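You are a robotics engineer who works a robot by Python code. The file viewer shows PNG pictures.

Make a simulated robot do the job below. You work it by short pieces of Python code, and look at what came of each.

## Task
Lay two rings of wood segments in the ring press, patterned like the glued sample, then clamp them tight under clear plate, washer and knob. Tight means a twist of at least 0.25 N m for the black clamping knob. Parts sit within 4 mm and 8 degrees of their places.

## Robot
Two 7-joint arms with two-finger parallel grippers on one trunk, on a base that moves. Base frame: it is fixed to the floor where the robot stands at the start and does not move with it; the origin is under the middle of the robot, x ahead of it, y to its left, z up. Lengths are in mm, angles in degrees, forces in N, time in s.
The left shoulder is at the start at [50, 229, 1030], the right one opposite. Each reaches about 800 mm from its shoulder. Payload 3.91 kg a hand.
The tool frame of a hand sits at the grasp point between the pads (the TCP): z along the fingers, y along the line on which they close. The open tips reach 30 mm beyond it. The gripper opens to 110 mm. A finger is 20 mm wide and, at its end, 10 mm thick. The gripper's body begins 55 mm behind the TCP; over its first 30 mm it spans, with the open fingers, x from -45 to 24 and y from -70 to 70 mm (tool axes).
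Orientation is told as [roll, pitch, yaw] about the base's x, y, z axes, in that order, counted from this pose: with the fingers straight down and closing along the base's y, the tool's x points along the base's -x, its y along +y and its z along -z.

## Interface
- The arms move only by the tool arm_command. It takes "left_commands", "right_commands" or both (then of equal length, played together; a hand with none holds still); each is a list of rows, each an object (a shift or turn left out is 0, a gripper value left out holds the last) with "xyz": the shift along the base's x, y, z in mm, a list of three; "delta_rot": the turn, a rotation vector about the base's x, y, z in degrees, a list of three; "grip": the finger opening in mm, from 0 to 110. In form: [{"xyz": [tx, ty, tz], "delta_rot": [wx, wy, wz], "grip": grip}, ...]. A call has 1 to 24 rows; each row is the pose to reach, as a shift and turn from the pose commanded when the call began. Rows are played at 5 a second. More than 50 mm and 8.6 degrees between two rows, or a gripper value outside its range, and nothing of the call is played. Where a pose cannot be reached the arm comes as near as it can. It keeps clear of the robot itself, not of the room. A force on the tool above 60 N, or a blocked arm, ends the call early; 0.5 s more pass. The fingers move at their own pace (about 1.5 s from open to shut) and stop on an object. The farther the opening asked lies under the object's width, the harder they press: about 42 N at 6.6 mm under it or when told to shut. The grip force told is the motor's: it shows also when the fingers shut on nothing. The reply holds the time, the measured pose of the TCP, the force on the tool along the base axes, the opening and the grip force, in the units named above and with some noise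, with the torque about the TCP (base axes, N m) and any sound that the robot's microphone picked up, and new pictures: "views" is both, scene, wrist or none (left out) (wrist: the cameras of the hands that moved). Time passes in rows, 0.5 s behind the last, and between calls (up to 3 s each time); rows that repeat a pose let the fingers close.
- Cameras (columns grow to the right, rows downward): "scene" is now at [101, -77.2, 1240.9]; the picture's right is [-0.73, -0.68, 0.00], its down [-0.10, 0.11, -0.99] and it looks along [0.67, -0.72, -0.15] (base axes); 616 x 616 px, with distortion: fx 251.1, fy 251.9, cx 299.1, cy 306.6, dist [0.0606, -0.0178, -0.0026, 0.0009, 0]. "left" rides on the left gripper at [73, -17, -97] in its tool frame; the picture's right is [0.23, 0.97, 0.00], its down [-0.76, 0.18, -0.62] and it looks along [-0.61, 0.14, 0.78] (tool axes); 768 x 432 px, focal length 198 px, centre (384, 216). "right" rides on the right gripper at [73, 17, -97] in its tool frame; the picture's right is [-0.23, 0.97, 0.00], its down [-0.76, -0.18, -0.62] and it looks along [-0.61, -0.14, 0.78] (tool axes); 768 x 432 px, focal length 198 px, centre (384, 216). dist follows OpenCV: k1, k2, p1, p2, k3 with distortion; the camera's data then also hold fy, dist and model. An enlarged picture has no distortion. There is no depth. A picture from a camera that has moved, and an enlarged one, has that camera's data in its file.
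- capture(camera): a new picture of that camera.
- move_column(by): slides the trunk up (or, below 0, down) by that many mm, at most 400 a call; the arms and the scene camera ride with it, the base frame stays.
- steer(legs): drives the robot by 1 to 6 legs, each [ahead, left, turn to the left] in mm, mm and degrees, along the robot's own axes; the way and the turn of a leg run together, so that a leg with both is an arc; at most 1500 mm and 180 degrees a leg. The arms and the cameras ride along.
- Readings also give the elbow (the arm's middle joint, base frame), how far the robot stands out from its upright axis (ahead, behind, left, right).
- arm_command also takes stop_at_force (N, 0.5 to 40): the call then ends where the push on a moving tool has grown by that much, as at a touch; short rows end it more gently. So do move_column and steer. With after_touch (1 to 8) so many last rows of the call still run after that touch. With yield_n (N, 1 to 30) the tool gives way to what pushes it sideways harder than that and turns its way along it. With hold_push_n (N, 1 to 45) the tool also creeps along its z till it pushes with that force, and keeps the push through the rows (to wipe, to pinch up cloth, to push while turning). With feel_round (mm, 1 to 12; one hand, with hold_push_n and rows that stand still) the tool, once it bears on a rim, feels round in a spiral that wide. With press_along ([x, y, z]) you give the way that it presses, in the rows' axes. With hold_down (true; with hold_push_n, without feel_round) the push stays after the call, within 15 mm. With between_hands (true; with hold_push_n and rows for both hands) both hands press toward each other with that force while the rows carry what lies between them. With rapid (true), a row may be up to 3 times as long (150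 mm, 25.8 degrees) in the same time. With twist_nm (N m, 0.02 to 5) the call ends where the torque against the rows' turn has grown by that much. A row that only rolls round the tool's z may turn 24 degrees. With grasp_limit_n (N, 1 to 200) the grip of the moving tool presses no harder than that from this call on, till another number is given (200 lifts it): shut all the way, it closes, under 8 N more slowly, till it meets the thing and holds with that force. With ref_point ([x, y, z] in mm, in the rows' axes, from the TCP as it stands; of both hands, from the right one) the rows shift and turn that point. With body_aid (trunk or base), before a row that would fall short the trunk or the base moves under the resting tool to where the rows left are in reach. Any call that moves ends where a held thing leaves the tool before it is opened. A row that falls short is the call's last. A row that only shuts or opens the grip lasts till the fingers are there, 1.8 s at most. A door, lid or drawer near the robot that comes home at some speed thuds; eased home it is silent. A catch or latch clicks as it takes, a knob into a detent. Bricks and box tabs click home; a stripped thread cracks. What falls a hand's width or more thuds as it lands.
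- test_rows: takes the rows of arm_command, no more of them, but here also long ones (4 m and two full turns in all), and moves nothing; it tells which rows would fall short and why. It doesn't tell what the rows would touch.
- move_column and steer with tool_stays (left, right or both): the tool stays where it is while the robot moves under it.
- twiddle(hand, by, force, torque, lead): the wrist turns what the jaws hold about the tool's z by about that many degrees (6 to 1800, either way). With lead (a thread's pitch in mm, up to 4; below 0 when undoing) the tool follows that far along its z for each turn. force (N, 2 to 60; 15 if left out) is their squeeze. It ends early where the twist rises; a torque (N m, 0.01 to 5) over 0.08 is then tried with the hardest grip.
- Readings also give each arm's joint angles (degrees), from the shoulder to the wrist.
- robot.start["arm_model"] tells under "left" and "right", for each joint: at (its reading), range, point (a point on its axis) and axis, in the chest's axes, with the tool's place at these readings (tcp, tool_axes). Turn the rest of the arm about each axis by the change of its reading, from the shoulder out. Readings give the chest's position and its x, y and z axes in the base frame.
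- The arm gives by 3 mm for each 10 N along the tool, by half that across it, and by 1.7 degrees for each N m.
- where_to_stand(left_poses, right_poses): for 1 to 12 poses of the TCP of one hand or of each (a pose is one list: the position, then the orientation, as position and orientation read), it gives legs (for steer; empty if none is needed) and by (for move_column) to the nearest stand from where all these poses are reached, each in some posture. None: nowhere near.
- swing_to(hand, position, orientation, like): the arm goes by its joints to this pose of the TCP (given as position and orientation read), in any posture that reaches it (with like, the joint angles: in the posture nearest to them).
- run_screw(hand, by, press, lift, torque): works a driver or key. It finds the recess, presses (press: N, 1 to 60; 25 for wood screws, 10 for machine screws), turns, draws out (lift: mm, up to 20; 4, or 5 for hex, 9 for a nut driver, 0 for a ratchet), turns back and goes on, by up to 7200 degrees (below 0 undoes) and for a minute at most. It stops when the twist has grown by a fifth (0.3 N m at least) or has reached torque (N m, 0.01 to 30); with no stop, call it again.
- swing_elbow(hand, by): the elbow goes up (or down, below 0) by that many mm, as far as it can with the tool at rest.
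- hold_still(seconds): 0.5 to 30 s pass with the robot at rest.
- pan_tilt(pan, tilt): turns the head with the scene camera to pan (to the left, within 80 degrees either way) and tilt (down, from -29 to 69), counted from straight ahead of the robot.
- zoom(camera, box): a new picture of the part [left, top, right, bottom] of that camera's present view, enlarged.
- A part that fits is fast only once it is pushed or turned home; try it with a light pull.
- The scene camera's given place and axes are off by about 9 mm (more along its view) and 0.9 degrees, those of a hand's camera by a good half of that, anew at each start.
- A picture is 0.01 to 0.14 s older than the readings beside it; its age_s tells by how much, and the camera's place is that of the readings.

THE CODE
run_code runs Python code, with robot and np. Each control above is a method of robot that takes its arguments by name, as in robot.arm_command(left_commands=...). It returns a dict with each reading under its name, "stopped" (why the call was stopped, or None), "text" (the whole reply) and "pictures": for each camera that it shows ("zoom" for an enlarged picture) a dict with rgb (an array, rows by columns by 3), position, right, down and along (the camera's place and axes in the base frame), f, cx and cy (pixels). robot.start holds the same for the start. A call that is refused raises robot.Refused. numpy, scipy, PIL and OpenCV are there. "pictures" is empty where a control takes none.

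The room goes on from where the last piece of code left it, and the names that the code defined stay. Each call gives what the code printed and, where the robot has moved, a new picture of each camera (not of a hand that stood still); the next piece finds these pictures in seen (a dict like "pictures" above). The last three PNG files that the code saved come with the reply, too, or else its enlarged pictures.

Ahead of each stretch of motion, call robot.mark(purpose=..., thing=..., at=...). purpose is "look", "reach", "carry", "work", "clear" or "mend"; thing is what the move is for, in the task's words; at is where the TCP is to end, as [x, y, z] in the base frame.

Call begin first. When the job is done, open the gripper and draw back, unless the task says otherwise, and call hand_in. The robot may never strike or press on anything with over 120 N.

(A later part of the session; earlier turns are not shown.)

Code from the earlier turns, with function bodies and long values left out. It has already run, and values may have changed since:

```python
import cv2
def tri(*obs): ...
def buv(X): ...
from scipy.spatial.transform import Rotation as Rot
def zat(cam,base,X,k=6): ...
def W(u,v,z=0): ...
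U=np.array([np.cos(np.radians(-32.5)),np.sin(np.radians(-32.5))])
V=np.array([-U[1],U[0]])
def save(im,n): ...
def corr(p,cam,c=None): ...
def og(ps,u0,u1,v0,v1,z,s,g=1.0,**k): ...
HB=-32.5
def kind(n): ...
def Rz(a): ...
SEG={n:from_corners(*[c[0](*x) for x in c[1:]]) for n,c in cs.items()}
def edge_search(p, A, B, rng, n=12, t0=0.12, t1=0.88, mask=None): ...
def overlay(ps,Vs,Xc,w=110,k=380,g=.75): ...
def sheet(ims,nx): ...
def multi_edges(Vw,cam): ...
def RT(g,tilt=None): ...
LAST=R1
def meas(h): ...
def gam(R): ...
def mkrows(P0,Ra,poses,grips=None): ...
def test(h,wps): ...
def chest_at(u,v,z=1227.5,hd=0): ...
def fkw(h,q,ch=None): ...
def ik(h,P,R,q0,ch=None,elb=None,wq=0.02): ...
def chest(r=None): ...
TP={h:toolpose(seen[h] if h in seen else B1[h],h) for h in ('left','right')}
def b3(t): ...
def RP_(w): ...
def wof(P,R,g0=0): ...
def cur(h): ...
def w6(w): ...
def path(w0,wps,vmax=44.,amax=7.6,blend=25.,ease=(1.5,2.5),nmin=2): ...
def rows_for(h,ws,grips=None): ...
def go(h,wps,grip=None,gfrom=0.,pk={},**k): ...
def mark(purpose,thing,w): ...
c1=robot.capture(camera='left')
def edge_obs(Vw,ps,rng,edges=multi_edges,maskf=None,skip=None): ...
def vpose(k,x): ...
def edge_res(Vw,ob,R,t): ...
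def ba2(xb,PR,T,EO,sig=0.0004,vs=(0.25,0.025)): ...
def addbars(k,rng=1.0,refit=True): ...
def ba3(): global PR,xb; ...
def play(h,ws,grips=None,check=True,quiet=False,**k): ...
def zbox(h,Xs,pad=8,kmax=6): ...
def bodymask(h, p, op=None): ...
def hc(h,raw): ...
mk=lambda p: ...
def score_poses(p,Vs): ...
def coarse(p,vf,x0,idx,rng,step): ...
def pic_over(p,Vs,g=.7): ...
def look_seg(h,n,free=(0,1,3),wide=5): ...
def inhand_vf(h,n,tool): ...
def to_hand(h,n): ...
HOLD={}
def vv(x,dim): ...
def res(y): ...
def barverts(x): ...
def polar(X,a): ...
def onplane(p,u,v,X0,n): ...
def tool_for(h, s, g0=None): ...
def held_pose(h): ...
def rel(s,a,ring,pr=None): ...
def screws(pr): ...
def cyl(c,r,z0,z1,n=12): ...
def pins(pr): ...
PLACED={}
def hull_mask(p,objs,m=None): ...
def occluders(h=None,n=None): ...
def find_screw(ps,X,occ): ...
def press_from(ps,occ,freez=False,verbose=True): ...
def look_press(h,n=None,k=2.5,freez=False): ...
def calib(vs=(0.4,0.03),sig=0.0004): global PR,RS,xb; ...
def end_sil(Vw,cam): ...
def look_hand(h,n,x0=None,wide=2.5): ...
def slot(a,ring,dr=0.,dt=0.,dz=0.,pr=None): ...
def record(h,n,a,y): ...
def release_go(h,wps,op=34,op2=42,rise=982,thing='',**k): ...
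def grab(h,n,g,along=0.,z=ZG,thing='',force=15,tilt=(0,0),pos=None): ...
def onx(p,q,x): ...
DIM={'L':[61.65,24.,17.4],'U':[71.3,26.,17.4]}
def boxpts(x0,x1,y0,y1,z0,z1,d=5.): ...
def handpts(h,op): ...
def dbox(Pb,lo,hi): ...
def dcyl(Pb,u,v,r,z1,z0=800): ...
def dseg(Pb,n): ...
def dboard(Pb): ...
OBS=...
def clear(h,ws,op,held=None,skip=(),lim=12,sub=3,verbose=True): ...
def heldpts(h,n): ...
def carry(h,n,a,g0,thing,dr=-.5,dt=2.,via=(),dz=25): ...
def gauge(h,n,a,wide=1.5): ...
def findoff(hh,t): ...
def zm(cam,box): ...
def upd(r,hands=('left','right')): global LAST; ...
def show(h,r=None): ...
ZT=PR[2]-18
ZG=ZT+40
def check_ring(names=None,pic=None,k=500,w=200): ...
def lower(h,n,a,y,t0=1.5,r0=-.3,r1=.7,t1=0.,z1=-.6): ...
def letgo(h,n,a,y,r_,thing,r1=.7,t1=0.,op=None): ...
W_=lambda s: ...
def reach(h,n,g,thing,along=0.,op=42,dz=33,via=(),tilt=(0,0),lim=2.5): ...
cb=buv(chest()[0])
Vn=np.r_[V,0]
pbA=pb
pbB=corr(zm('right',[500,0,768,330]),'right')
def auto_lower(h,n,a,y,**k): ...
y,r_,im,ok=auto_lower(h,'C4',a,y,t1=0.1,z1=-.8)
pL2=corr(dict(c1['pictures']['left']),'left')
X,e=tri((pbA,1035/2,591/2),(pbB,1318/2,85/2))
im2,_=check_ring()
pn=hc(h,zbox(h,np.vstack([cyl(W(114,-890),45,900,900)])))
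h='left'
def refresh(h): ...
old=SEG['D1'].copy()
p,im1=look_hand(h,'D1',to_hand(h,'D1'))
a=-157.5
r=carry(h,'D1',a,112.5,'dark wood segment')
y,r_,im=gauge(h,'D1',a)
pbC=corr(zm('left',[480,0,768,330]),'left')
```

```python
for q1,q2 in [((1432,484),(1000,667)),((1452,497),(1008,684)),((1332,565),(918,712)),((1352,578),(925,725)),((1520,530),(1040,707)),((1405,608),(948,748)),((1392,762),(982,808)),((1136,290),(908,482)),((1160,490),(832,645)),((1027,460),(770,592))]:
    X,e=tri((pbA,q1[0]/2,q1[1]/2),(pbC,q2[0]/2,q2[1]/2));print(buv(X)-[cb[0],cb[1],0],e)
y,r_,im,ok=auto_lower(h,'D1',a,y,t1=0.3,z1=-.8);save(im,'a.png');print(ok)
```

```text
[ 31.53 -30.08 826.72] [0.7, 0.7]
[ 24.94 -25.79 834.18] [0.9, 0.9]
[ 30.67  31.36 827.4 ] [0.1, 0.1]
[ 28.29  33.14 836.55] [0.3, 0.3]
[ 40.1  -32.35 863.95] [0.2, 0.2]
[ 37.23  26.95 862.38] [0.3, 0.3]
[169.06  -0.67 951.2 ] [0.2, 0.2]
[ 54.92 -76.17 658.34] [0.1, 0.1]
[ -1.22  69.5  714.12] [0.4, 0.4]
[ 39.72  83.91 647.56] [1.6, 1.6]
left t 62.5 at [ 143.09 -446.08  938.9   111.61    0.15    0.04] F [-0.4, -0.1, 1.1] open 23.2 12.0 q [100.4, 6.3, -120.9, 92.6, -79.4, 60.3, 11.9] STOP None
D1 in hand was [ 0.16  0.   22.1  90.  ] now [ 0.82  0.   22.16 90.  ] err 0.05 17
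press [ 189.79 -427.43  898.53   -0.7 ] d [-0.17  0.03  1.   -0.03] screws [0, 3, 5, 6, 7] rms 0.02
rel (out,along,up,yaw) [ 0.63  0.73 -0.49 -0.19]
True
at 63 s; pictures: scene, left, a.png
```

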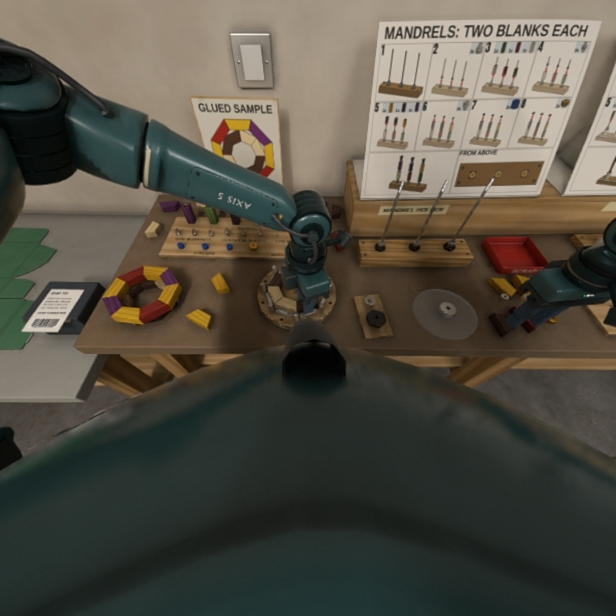

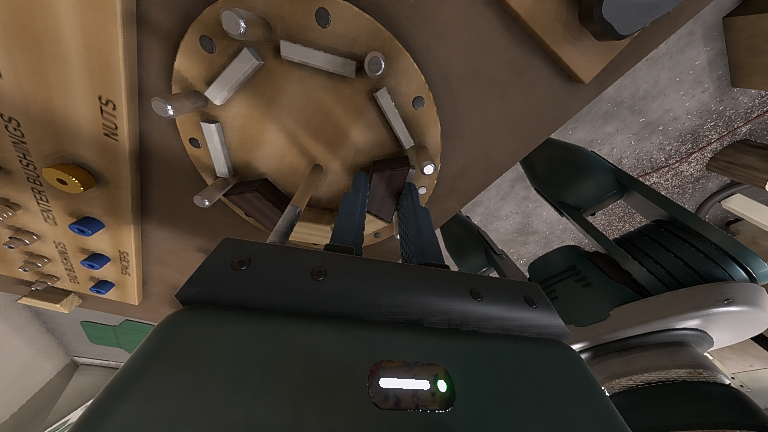

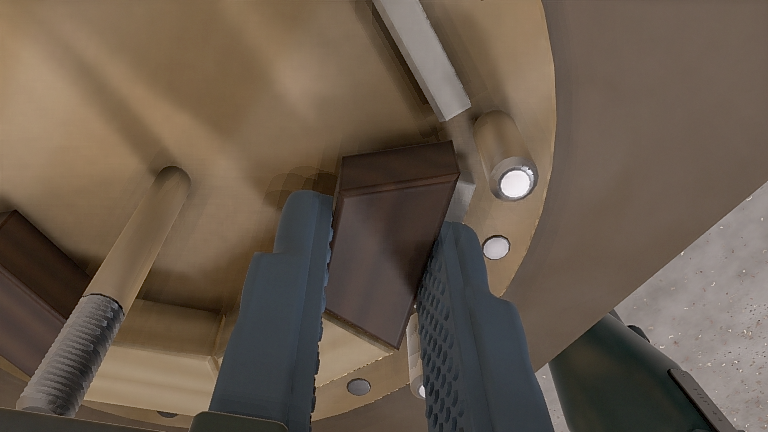

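```python
for q,dv in [((1080,772),-40),((1180,735),-90),((982,808),0),((1100,830),-40)]: print(buv(onplane(pbC,q[0]/2,q[1]/2,W(0,cb[1]+dv),Vn))-[cb[0],cb[1],0])
def letgo(h,n,a,y,r_,thing,r1=.7,t1=0.,op=None):
    ring=kind(n);op=op or DIM[ring][1]+9;c=cur(h);w=c.copy();d=slot(a,ring,r1,t1,0,y)[:3]-held_pose(h)[:3]
    if LAST[h+'_ft_force'][2]>1.5 or d[2]>-.8: d[2]=0
    fix=np.hypot(*d[:2])>.55 or d[2]<0
    if fix: w[:3]+=d
    w2=w+[0,0,2,0,0,0]
    mark('clear',thing,c+[0,0,60,0,0,0])
    ws,gr=([w],[None]) if fix else ([],[])
    r=play(h,np.array(ws+[w,w2]),gr+[op,op],check=False)
    SEG[n]=slot(a,ring,r1,t1,0);PLACED[n]=a;return r
def travel(h,tg,purpose,thing,op=None,held=None,zcs=(1005,1022,1040),at=None,via=()):
    c=cur(h);tg=w6(tg);o=op or LAST[h+'_opening']
    for zc in zcs:
        up=c.copy();up[2]=max(zc,c[2]+5);ov=tg.copy();ov[2]=max(zc,tg[2]);wp=[up]+[w6(v) for v in via]+([ov,tg] if ov[2]-tg[2]>8 else [tg])
        ws=path(c,wp);cl=clear(h,ws[1:],o,heldpts(h,held) if held else None,skip=[held],verbose=False);cl={k:v for k,v in cl.items() if k not in PLACED and k!='pins'}
        if cl.get('rod',99)>=10 and min([99]+list(cl.values()))>4: break
    else: raise Exception(cl)
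    print('travel at',zc,cl,len(ws));mark(purpose,thing,tg if at is None else at);m=len(ws)
    return play(h,ws,[op if i>=min(3,m-1) else None for i in range(m)])
letgo(h,'D1',a,y,r_,'dark wood segment',t1=0.3)
r=travel(h,[265,-229,1022,268],'reach','cream wood segment',op=38,at=[528,-140,ZG],zcs=(1022,1040))
im2,_=check_ring();save(im2,'b.png')
h='right';refresh(h);old=SEG['D4'].copy();p,im=look_seg(h,'D4');save(im,'a.png')
```

```text
[175.9  -40.   954.58]
[-19190.5    -90.   -6117.9]
[166.07  -0.   950.35]
[232.77 -40.   991.21]
left t 63.5 at [ 142.39 -447.59  939.9   111.58    0.08    0.04] F [0.2, 0.0, -0.8] open 33.3 0.0 q [100.6, 6.4, -120.8, 92.7, -79.4, 60.4, 11.9] STOP None
travel at 1022 {} 25
Traceback (most recent call last):
  File "code55", line 23, in <module>
    r=travel(h,[265,-229,1022,268],'reach','cream wood segment',op=38,at=[528,-140,ZG],zcs=(1022,1040))
  File "code55", line 21, in travel
    return play(h,ws,[op if i>=min(3,m-1) else None for i in range(m)])
  File "code27", line 15, in play
    t=robot.test_rows(**{h+'_commands':rows})['text']
      ~~~~~~~~~~~~~~~^^^^^^^^^^^^^^^^^^^^^^^^
Refused: the rows must be a list of 1 to 24 entries
at 63 s; pictures: scene, left
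```

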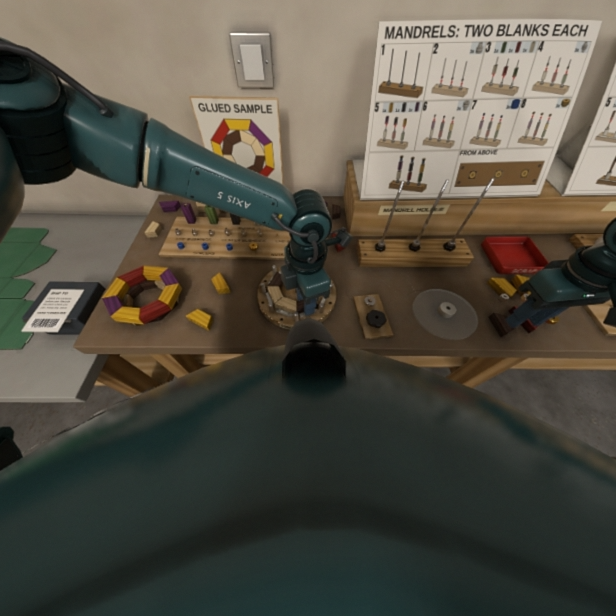

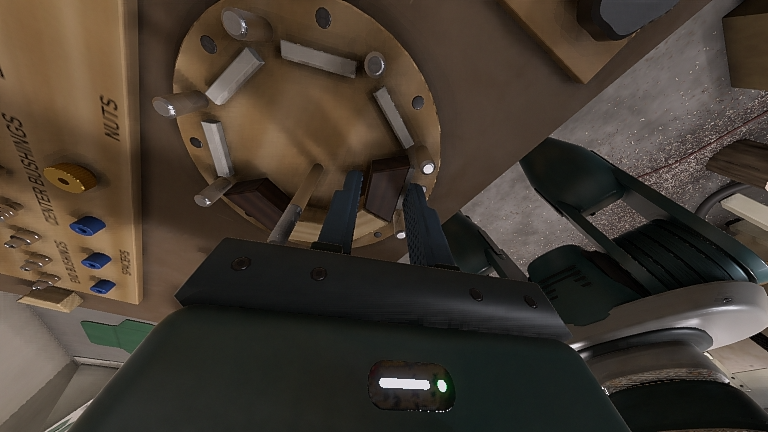

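```python
pbD=corr(zm('left',[480,0,768,330]),'left')
ga,gb=[cv2.cvtColor((255*(p['rgb']/255.)**.55).astype(np.uint8),cv2.COLOR_RGB2GRAY) for p in(pbC,pbD)]
save(np.hstack([cv2.resize(g[290:,420:],None,fx=2.2,fy=2.2,interpolation=cv2.INTER_CUBIC) for g in(ga,gb)]),'c.png')
for q in [(1000,667),(918,712),(1080,772),(1000,808),(1353,734),(1180,733)]:
    x,y_=int(q[0]/2),int(q[1]/2);t=ga[y_-9:y_+10,x-9:x+10];sub=gb[max(y_-30,0):,x-30:x+70];m=cv2.matchTemplate(sub,t,cv2.TM_CCOEFF_NORMED);_,mv,_,ml=cv2.minMaxLoc(m)
    X,e=tri((pbC,x+.5,y_+.5),(pbD,x-30+ml[0]+9.5,max(y_-30,0)+ml[1]+9.5));print(q,round(mv,2),buv(X)-[cb[0],cb[1],0],e)
_path=path
def path(w0,wps,vmax=47.,amax=8.2,**k): return _path(w0,wps,vmax=vmax,amax=amax,**k)
h='left'
r=travel(h,[265,-229,1022,268],'reach','cream wood segment',op=38,at=[528,-140,ZG],zcs=(1022,1040))
im2,_=check_ring();save(im2,'b.png')
h='right';refresh(h);old=SEG['D4'].copy();p,im=look_seg(h,'D4');save(im,'a.png')
```

```text
(1000, 667) 0.79 [ 97.53 -36.89 861.86] [0.2, 0.2]
(918, 712) 0.44 [109.57  12.69 870.42] [0.2, 0.2]
(1080, 772) 0.97 [ 94.06 -31.32 925.14] [0.3, 0.3]
(1000, 808) 0.85 [ 483.38  -76.88 1056.57] [10.2, 10.2]
(1353, 734) 0.96 [  79.25 -113.43  941.48] [0.0, 0.0]
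(1180, 733) 0.98 [ 85.49 -73.21 921.39] [0.0, 0.0]
travel at 1022 {} 23
left t 68.3 at [ 265.62 -229.53 1021.5   268.38    0.08    0.2 ] F [0.3, -0.2, -0.5] open 38.4 0.0 q [110.9, 30.4, -127.0, 80.0, -66.3, 69.3, 127.3] STOP None
D2 67.5 [ 1.38 -0.81 -0.25  0.22] 0.06 41
C3 112.5 [ 0.7   0.41  0.   -1.18] 0.13 35
C4 157.5 [-0.57  0.15  0.    0.09] 0.07 44
D1 -157.5 [-0.15  0.5   0.    0.21] 0.1 45
D4 was [ 106.17 -860.89  898.23   94.44] now [ 105.7  -861.53  898.23   94.01] err 0.07 57
at 68 s; pictures: scene, left, c.png, b.png, a.png
```

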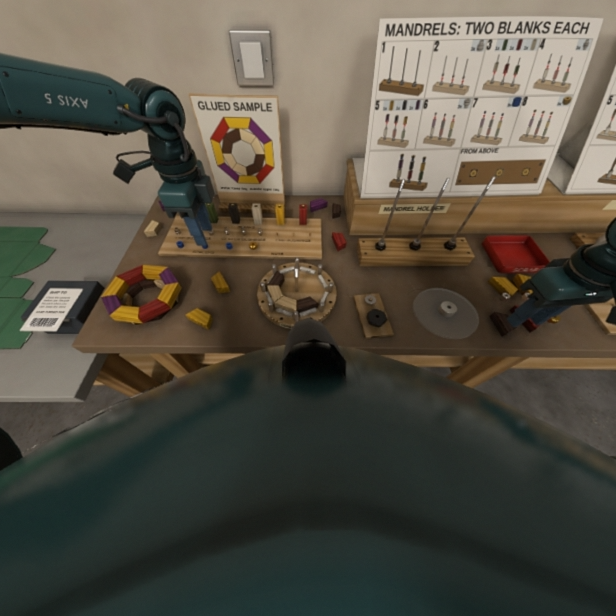

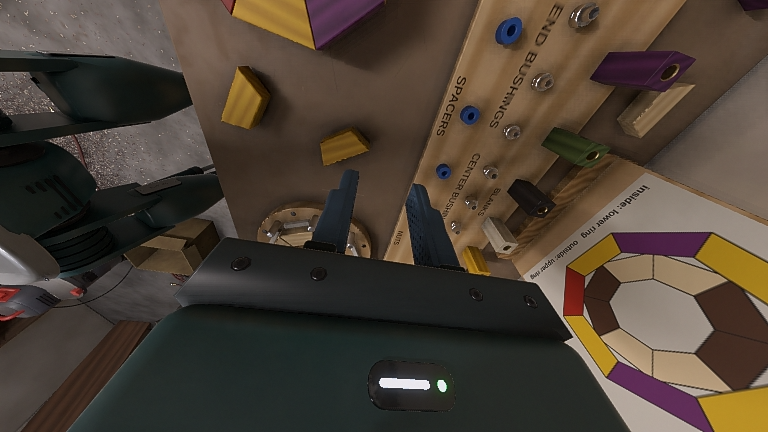

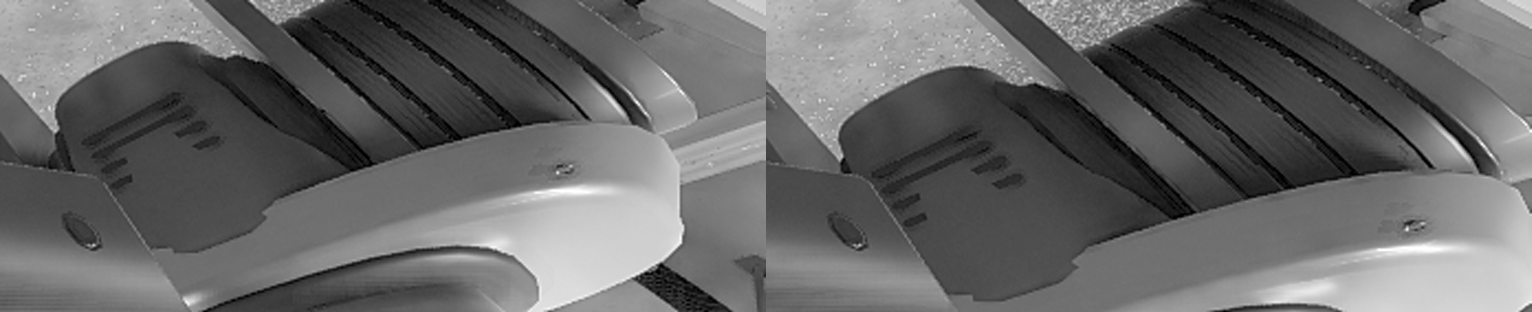

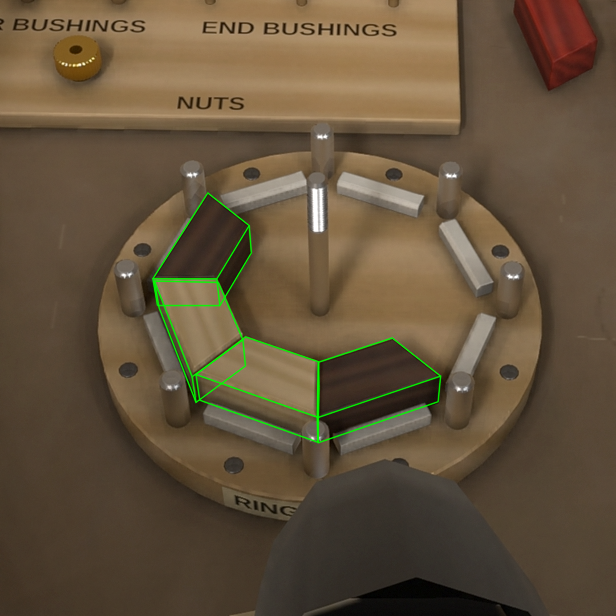

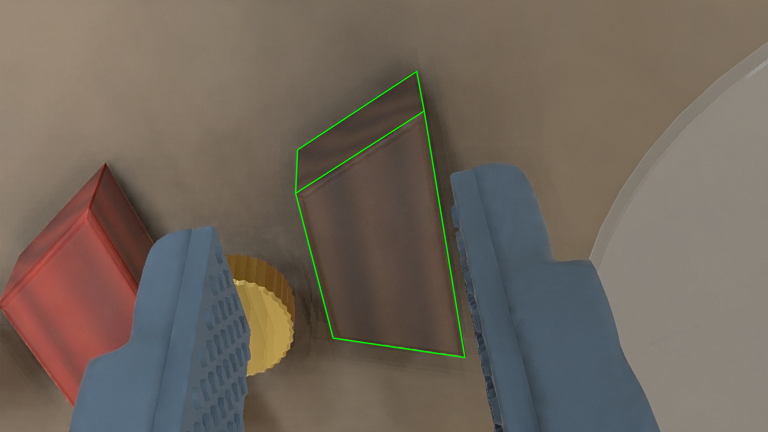

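```python
g=SEG['D4'][3]-90
r=grab(h,'D4',g,along=17,thing='dark wood segment',force=10);assert 22<r[h+'_opening']<25.5
x0=to_hand(h,'D4');print(x0);p,im0=look_hand(h,'D4',x0,wide=3)
c=cur(h);nrm=np.r_[Rz(SEG['D4'][3])[:,0],0,0,0];tan=np.r_[Rz(SEG['D4'][3])[:,1],0,0,0];zz=np.array([0,0,1.,0,0,0])
off=-HOLD[h][0];print('offset',off)
mark('work','dark wood segment',c+16*nrm)
ws=[c+5*nrm+1.5*zz,c+13*nrm+1.5*zz,c+16*nrm,c+16*nrm];r=play(h,np.array(ws),[None,None,None,34],check=False)
SEG['D4'][:2]+=16*nrm[:2];save(im0,'a.png');p,im=look_seg(h,'D4',wide=3);save(im,'b.png')
```

```text
right t 70.2 at [  87.41 -862.87  918.2     3.82   -0.2     0.15] F [-0.7, 0.4, -0.2] open 23.5 9.0 q [77.3, 83.7, -98.2, 109.5, 81.3, -71.1, 23.8] STOP None
[-18.4    0.19  19.92  89.81   0.     0.  ]
D4 in hand was [-18.4    0.    19.92  90.  ] now [-16.64   0.    19.88  90.  ] err 0.02 17
offset 16.635257551683885
right t 71.3 at [  86.07 -847.    918.4     3.95   -0.13    0.1 ] F [0.5, 0.5, -0.1] open 34.4 0.1 q [77.0, 82.8, -97.9, 111.6, 80.4, -71.5, 27.0] STOP None
D4 was [ 104.58 -845.57  898.23   94.01] now [ 102.25 -846.89  898.23   93.06] err 0.11 78
at 71 s; pictures: scene, right, a.png, b.png
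```

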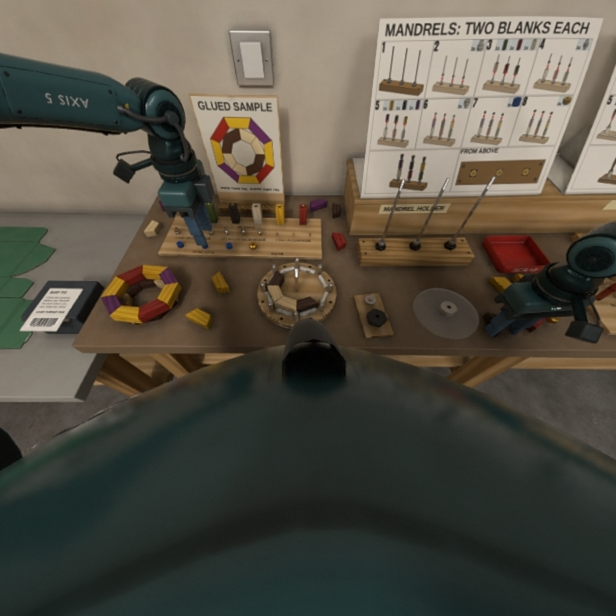

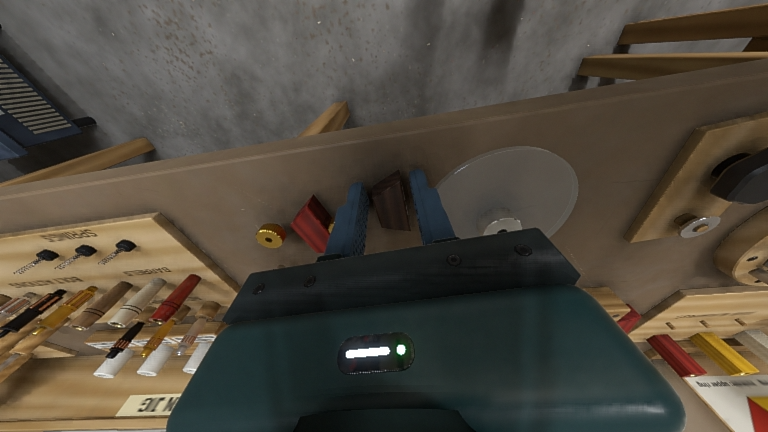

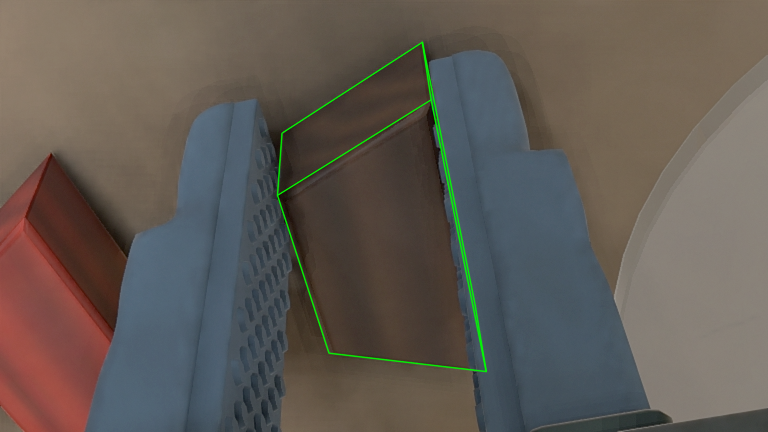

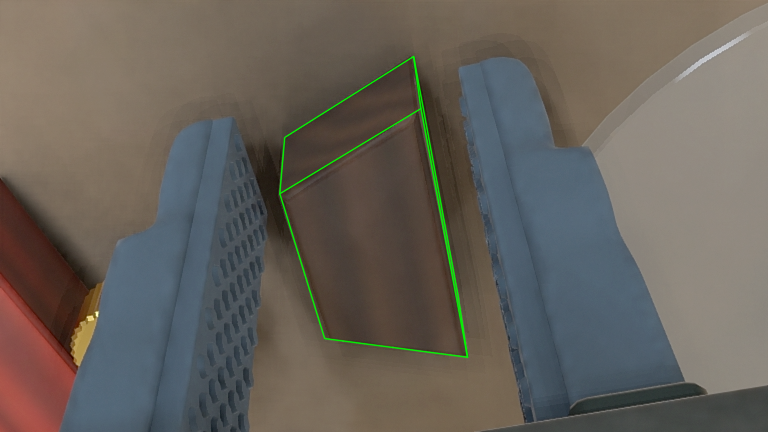

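```python
s=SEG['D4'];c=cur(h);w=np.array([s[0],s[1],ZG+.5,s[3]-90,0,0]);mark('reach','dark wood segment',w)
print(clear(h,np.array([c,w]),34.4,skip=['D4']))
r=play(h,np.array([c+(w-c)*.6,w,w]),[None,None,0],grasp_limit_n=15);assert 22<r[h+'_opening']<25
p,im1=look_hand(h,'D4',to_hand(h,'D4'))
a=-112.5;r=carry(h,'D4',a,157.5,'dark wood segment');y,r_,im=gauge(h,'D4',a);save(np.hstack([im1,im]),'a.png')
```

```text
clearance {'nuts': 5.5}
{'nuts': 5.5}
right t 73.5 at [ 102.34 -845.17  921.8     3.     -0.08   -0.02] F [0.7, -1.1, 0.2] open 23.2 12.4 q [77.5, 80.0, -98.2, 108.3, 81.0, -71.5, 27.3] STOP None
D4 in hand was [ 0.18  0.   23.57 90.  ] now [-0.76  0.   22.52 90.  ] err 0.02 16
carry at 985.7524956601184 {'pins': 5.6, 'D1': 5.3} 23
right t 78.6 at [ 173.77 -475.26  962.1   156.81   -0.14   -0.2 ] F [-0.1, -0.5, -1.0] open 23.2 12.4 q [84.9, 19.9, -97.2, 93.2, 84.4, -81.4, -82.3] STOP None
D4 in hand was [-0.76  0.   22.52 90.  ] now [-0.8   0.   22.49 90.  ] err 0.08 13
press [ 189.24 -428.47  897.42   -0.59] d [-0.72 -1.01 -0.11  0.08] screws [0, 5, 6, 7] rms 0.06
rel (out,along,up,yaw) [-0.52  3.41 23.48 -0.1 ]
at 79 s; pictures: scene, right, a.png
```

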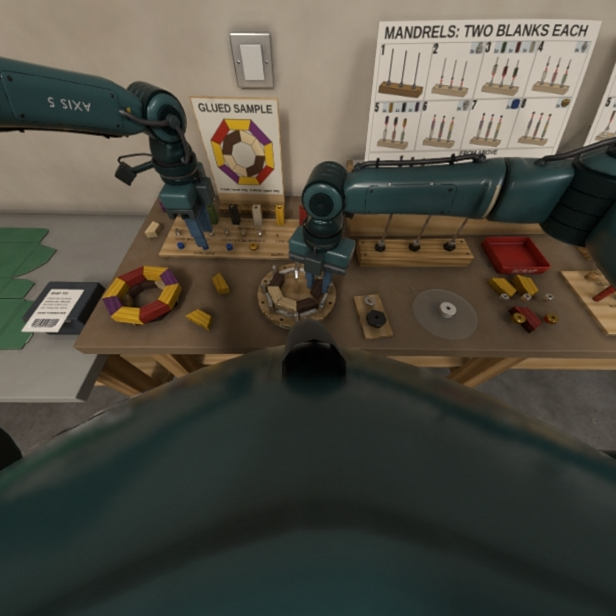

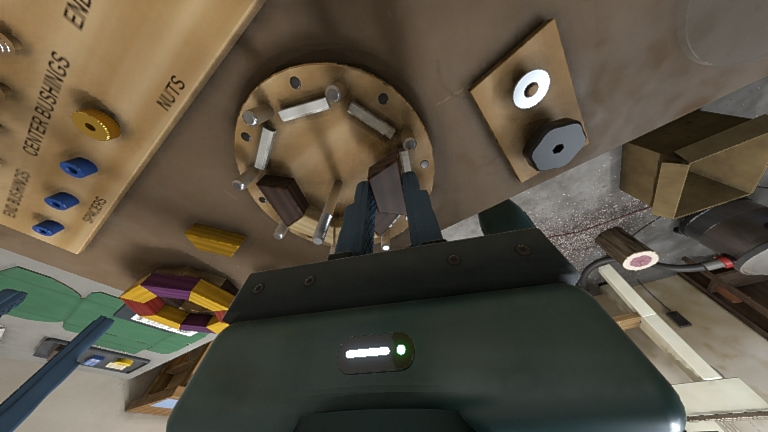

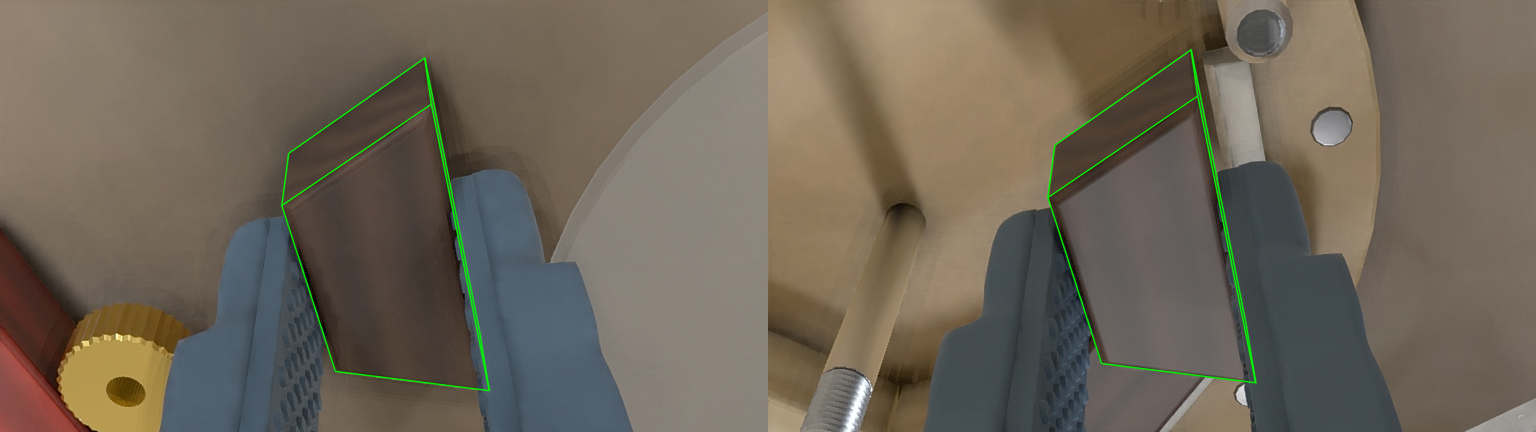

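```python
y,r_,im,ok=auto_lower(h,'D4',a,y,t0=2.0,t1=0.4,z1=-.8);save(im,'a.png');print(ok)
```

```text
right t 80.2 at [ 170.36 -474.    939.4   156.71    0.02    0.29] F [-0.5, -0.2, 2.6] open 23.2 12.3 q [84.2, 19.4, -99.6, 92.5, 84.1, -78.9, -82.2] STOP None
D4 in hand was [-0.8   0.   22.49 90.  ] now [-0.54  0.   22.05 90.  ] err 0.03 17
press [ 189.53 -427.73  898.02   -0.7 ] d [-0.43 -0.27  0.49 -0.03] screws [0, 5, 6, 7] rms 0.04
rel (out,along,up,yaw) [ 0.47 -0.03  0.63 -0.09]
True
at 80 s; pictures: scene, right, a.png
```

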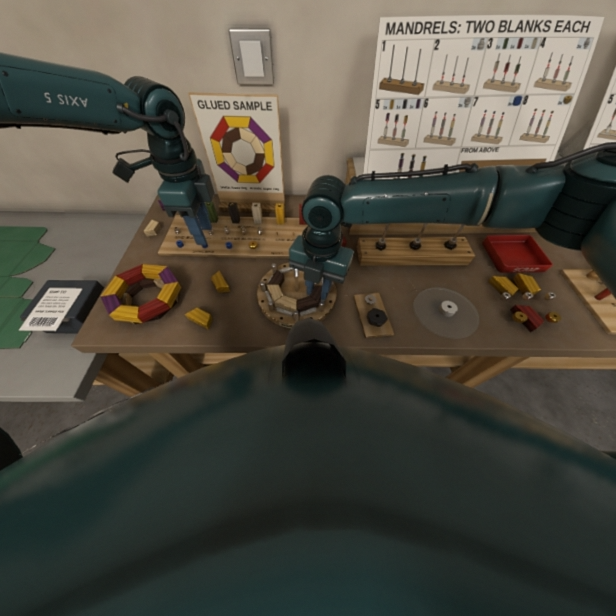

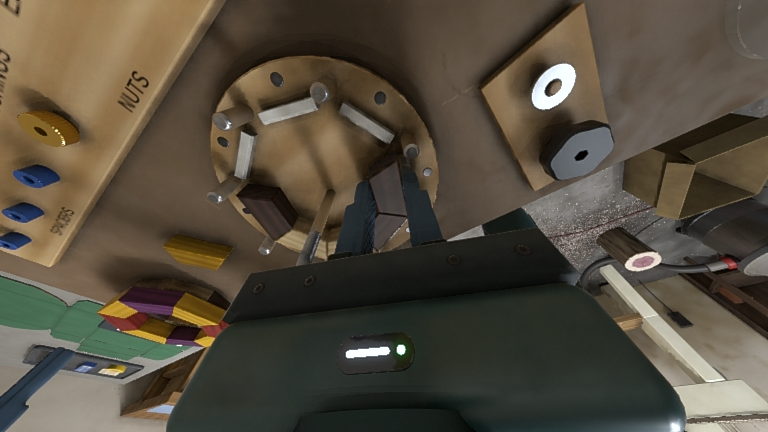

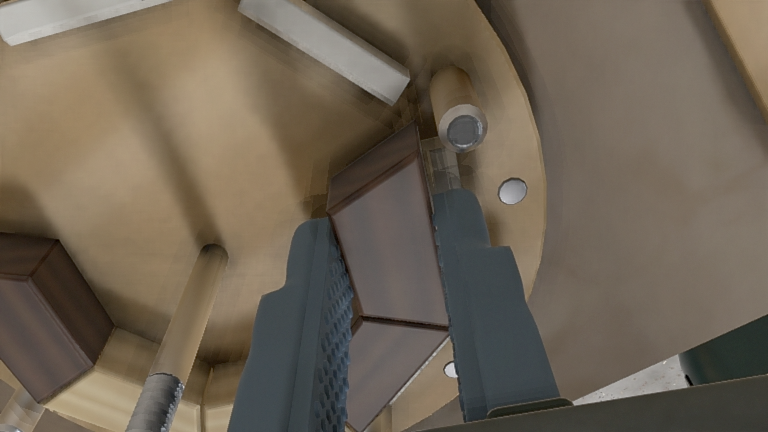

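```python
letgo(h,'D4',a,y,r_,'dark wood segment',t1=0.2)
r=travel(h,[60,-810,1055,20],'clear','dark wood segment',op=62,zcs=(995,1010))
im2,_=check_ring();save(im2,'b.png')
chB=chest_at(-90,-310,1226)
def arm_check(hh,w,q0,elb,ch=None):
    w=w6(w);q,e=ik(hh,W(*w[:3]),RP_(w),np.array(q0,float),ch=ch,elb=elb);pts=fkw(hh,q,ch)[2];E,Wr=buv(pts[3]),buv(pts[5])
    L=E+(Wr-E)*np.linspace(0,1,20)[:,None];cl={k:round(float(OBS[k](L).min()-50)) for k in('board','card','mandrels','wall','riser')}
    print(hh,w,'err',round(e,1),'q',np.round(q),'elbow',np.round(E),'forearm',{k:v for k,v in cl.items() if v<80});return q
qL=[100,20,-125,40,-60,60,120];qR=[85,20,-95,50,85,-80,100]
for w,q7 in(([528,-140,ZG,268],120),([528,-35,ZG,279],120),([418,-24,ZG,172],0),([209,-474,ZG+18,202],90),([236,-447,ZG+18,67],-30)): arm_check('left',w,qL[:6]+[q7],1280,chB)
for w,q7 in(([503,-533,ZG,-93,-12,0],120),([534,-490,ZG,-62],100),([250,-548,ZG,-10],50),([236,-409,ZG+18,-67],130)):
    for el in(1200,1290): arm_check('right',w,qR[:6]+[q7],el,chB)
```

```text
right t 81.1 at [ 170.7  -475.09  939.5   156.62   -0.07    0.26] F [-0.2, 0.1, -0.7] open 32.9 0.0 q [84.3, 19.6, -99.6, 92.8, 84.1, -79.0, -82.1] STOP None
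travel at 995 {} 20
right t 85.6 at [  59.39 -810.88 1054.8    20.16    0.2    -0.2 ] F [-0.1, 0.2, -0.2] open 62.4 0.0 q [93.4, 88.0, -89.5, 125.1, 92.2, -92.8, 17.4] STOP None
D2 67.5 [ 1.32 -0.8  -0.25  0.05] 0.04 37
C3 112.5 [0.39 0.08 0.   0.08] 0.07 36
C4 157.5 [-0.57  0.14  0.    0.1 ] 0.07 46
D1 -157.5 [-0.05 -0.29  0.    0.26] 0.14 44
D4 -112.5 [-0.36 -0.07  0.   -0.12] 0.13 36
left [ 528.   -140.    919.53  268.      0.      0.  ] err 0.2 q [  96.    6. -147.   43.  -39.   61.  108.] elbow [ 270.  -61. 1242.] forearm {'card': -1, 'wall': 23}
left [528.   -35.   919.53 279.     0.     0.  ] err 0.2 q [  96.   17. -147.   44.  -41.   61.  109.] elbow [ 260.   -2. 1242.] forearm {'wall': 23}
left [418.   -24.   919.53 172.     0.     0.  ] err 0.0 q [ 106.   39. -138.   85.  -71.   54.   27.] elbow [ 205.  102. 1280.] forearm {}
left [ 209.   -474.    937.53  202.      0.      0.  ] err 0.0 q [ 103.  -23. -119.   85.  -73.   58.  122.] elbow [ 234. -216. 1280.] forearm {}
left [ 236.   -447.    937.53   67.      0.      0.  ] err 0.0 q [ 103.  -17. -119.   87.  -74.   58.  -16.] elbow [ 246. -188. 1280.] forearm {}
right [ 503.   -533.    919.53  -93.    -12.      0.  ] err 0.0 q [  86.   21. -109.   56.   88.  -78.  129.] elbow [ 254. -635. 1199.] forearm {'board': 15, 'card': 60, 'mandrels': 47, 'wall': 48}
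right [ 503.   -533.    919.53  -93.    -12.      0.  ] err 0.1 q [ 100.   11. -147.   56.  124.  -61.  124.] elbow [ 265. -586. 1264.] forearm {'board': 27, 'card': 60, 'wall': 48}
right [ 534.   -490.    919.53  -62.      0.      0.  ] err 0.0 q [  86.   13. -112.   39.  105.  -72.   87.] elbow [ 265. -592. 1195.] forearm {'board': 19, 'card': 52, 'mandrels': 63, 'wall': 17}
right [ 534.   -490.    919.53  -62.      0.      0.  ] err 0.3 q [  95.    6. -147.   40.  142.  -62.   80.] elbow [ 270. -560. 1236.] forearm {'board': 28, 'card': 52, 'wall': 17}
right [ 250.   -548.    919.53  -10.      0.      0.  ] err 0.0 q [  83.   62. -107.  126.   73.  -74.   77.] elbow [ 120. -804. 1199.] forearm {'mandrels': 57}
right [ 250.   -548.    919.53  -10.      0.      0.  ] err 0.0 q [ 112.   51. -141.  126.   80.  -55.   82.] elbow [ 156. -772. 1286.] forearm {'mandrels': 59}
right [ 236.   -409.    937.53  -67.      0.      0.  ] err 0.0 q [  85.   35. -106.  124.   76.  -77.  158.] elbow [ 224. -701. 1199.] forearm {}
right [ 236.   -409.    937.53  -67.      0.      0.  ] err 0.0 q [ 105.   27. -126.  124.   84.  -58.  162.] elbow [ 238. -664. 1287.] forearm {}
at 86 s; pictures: scene, right, b.png
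```

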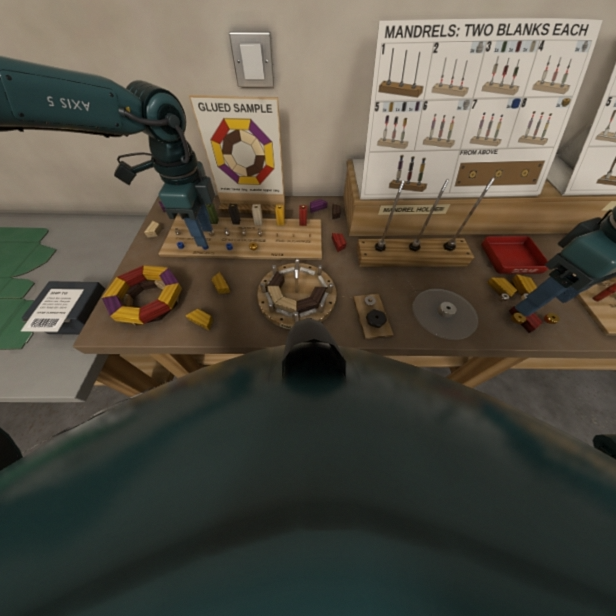

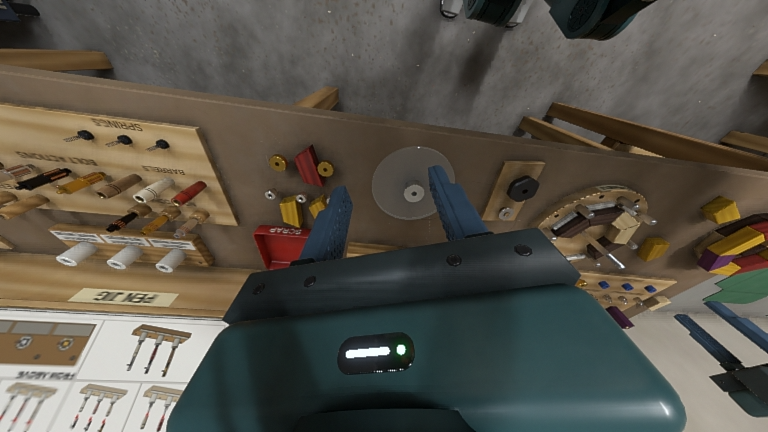

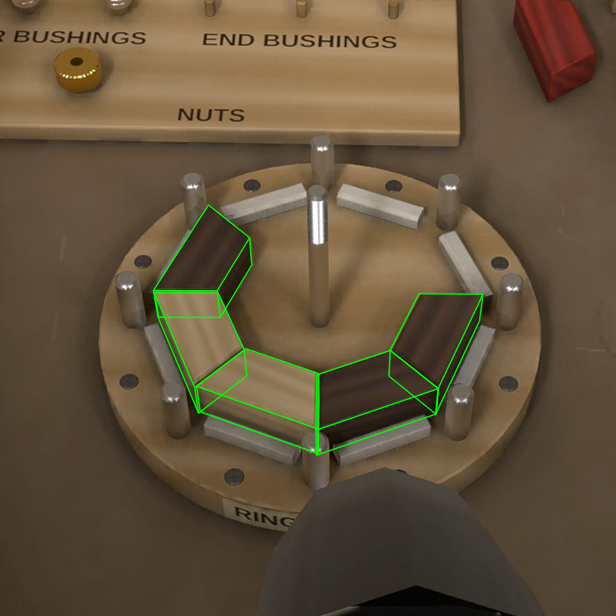

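```python
cbv=buv(chest()[0]);print(cbv,LAST['robot x, y, heading'])
d=W(-90,-335)[:2]-chest()[0][:2];A_=chest()[1];leg=[float(d@A_[:2,0]),float(d@A_[:2,1]),0.];print(leg)
for hh in('left','right'):
    c=cur(hh);e=c.copy();e[:2]+=[-90-cbv[0],-335-cbv[1]];print(hh,e);clear(hh,np.linspace(c,e,8),LAST[hh+'_opening'],lim=40)
mark('reach','cream wood segment',[528,-140,ZG])
r=robot.steer(legs=[leg]);upd(r);print(r['text']);print(buv(chest()[0]),cur('left'),cur('right'))
```

```text
[-274.85 -440.34 1227.8 ] [236.4, -443.6, -32.0]
[185.4396508845904, 104.28636192930718, 0.0]
left [ 450.47 -124.19 1021.5   268.38    0.08    0.2 ]
clearance {'card': 32.0}
right [ 244.24 -705.54 1054.8    20.16    0.2    -0.2 ]
clearance {}
t: 91.6
left_position: [1007.0, -571.2, 1021.1]
left_orientation: [-0.3, 0.2, -124.4]
left_ft_force: [-0.4, -0.3, -0.2]
left_torque: [0.06, 0.01, -0.04]
left_opening: 38.4
left_gripper_force: 0.1
left_joint angles: [110.3, 30.4, -126.6, 79.8, -66.8, 69.3, 127.2]
left_elbow: [901.9, -308.6, 1310.2]
right_position: [520.4, -950.0, 1055.4]
right_orientation: [0.0, -0.1, -12.4]
right_ft_force: [1.5, -0.1, 0.9]
right_torque: [0.03, -0.02, 0.0]
right_opening: 62.4
right_gripper_force: 0.0
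right_joint angles: [93.4, 87.8, -89.5, 125.1, 92.2, -93.0, 17.4]
right_elbow: [221.9, -959.4, 1229.6]
trunk travel left (down, up): [-447.0, 56.0]
robot x, y, heading: [437.8, -458.1, -32.6]
stands out: [600.0, 295.0, 447.0, 600.0]
chest position: [438.0, -457.3, 1226.0]
chest axes: [[0.845, -0.5348, 0.0], [0.5348, 0.845, 0.0], [0.0, 0.0, 1.0]]
head pan, tilt: [0.0, 55.1]
stops so far: 1
stopped in leg 1: the robot was blocked (the scanner: something stands in the base's way); the commanded pose is now the measured one
[-100.98 -342.14 1226.  ] [ 440.11 -132.48 1021.1   268.      0.21    0.32] [ 233.24 -713.41 1055.4    20.11   -0.01   -0.17]
at 92 s; pictures: scene, right, left
```

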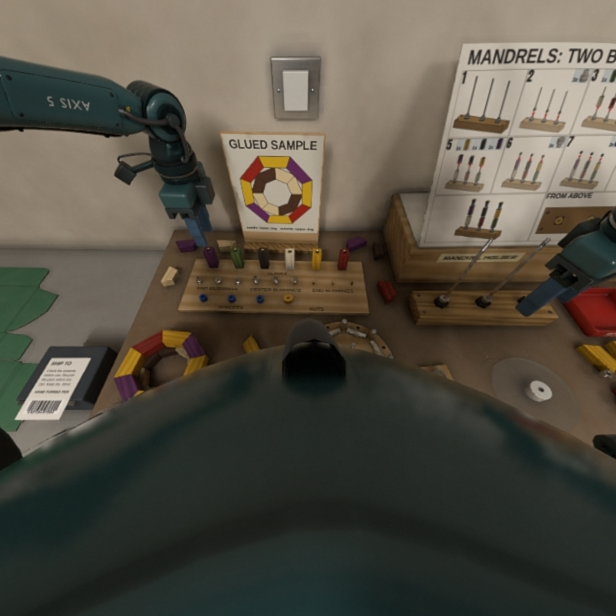

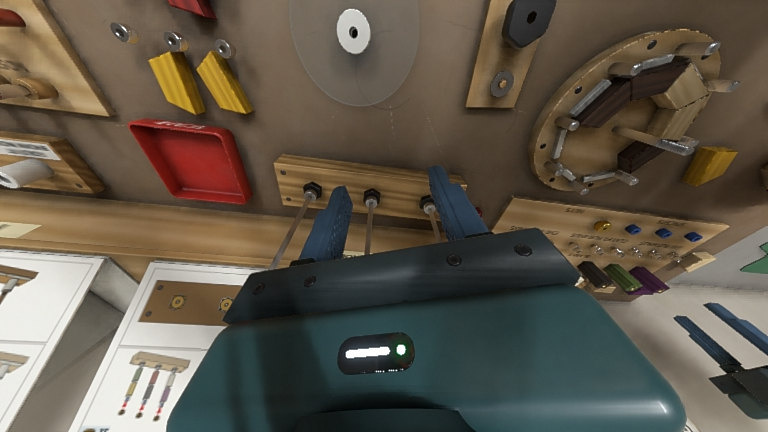

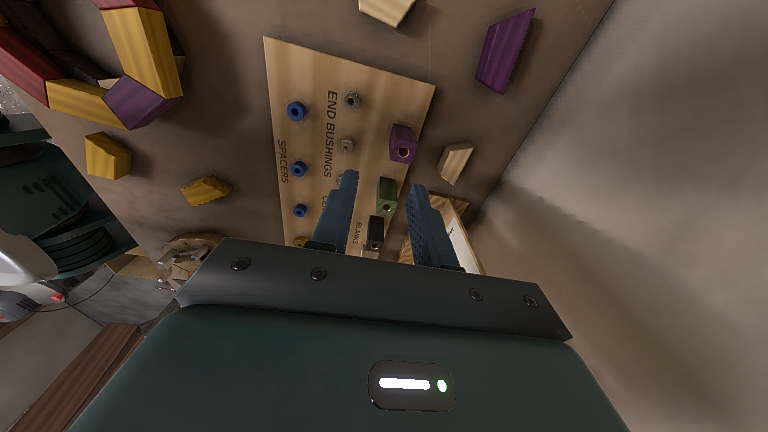

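```python
def to_hand(h,n):
    P,Rt=TP[h];s=SEG[n];c=Rt.T@(W(*s[:3])-P);Mx=Rt.T@Rz(s[3]+HB)@np.diag([1,-1,-1.]);z=Mx[:,2];ax=np.cross([0,0,1.],z);sn=np.linalg.norm(ax)
    rv=ax/max(sn,1e-9)*np.arctan2(sn,z[2]);o=Rot.from_rotvec(-rv).as_matrix()@Mx[:,0];rv=np.degrees(rv)
    return np.r_[c,np.degrees(np.arctan2(o[1],o[0])),0,rv[1] if abs(rv[1])>2 else 0]
def axb(w): z=RP_(w6(w))[:,2];return np.array([z[:2]@U,z[:2]@V,z[2]])
def gpose(n,g,along=0.,tilt=(0,0),hz=10.,out=0.):
    s=SEG[n];t=Rz(s[3])@[out,along,0];w=np.array([s[0]+t[0],s[1]+t[1],ZT+hz,g,*tilt]);w[:3]-=30*axb(w);return w
def back(w,d): w=w.copy();w[:3]-=axb(w)*d;return w
h='left';w=gpose('C2',SEG['C2'][3]+270,along=1,tilt=(-8,0),hz=11);pre=back(w,36);ov=back(w,85)
ws=path(cur(h),[ov,pre],vmax=35);print(np.round(ws));clear(h,np.vstack([ws,w]),38,skip=['C2'],lim=20)
print(robot.test_rows(left_commands=rows_for(h,np.vstack([ws,w])))['text'])
```

```text
[[ 450. -131. 1019.  268.   -1.    0.]
 [ 482. -128. 1013.  268.   -4.    0.]
 [ 512. -125. 1006.  268.   -7.    0.]
 [ 528. -126.  981.  268.   -8.    0.]
 [ 528. -129.  962.  268.   -8.    0.]
 [ 528. -130.  956.  268.   -8.    0.]]
clearance {'wall': 15.1, 'card': 17.6}
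every row is in reach
at 92 s; pictures: scene
```

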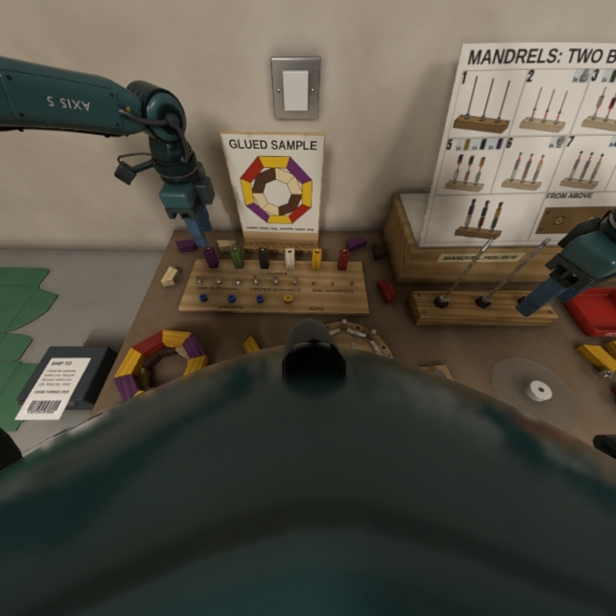

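```python
r=play(h,ws);p,im=look_seg(h,'C2');save(im,'a.png')
P,Rt=TP[h];a_=corr(zat('scene',robot.capture(camera='scene')['pictures']['scene'],P+[0,0,90],4),'scene');save(a_['rgb'],'b.png')
```

```text
left t 93.1 at [ 527.68 -129.8   955.8   268.53   -7.96   -0.29] F [0.1, 0.1, 0.5] open 38.4 0.1 q [91.6, 19.0, -118.9, 42.0, -59.2, 70.0, 104.9] STOP None
C2 was [ 528.16 -140.04  897.39   -1.74] now [ 528.78 -138.59  898.23   -2.21] err 0.05 73
at 93 s; pictures: scene, left, a.png, b.png
```

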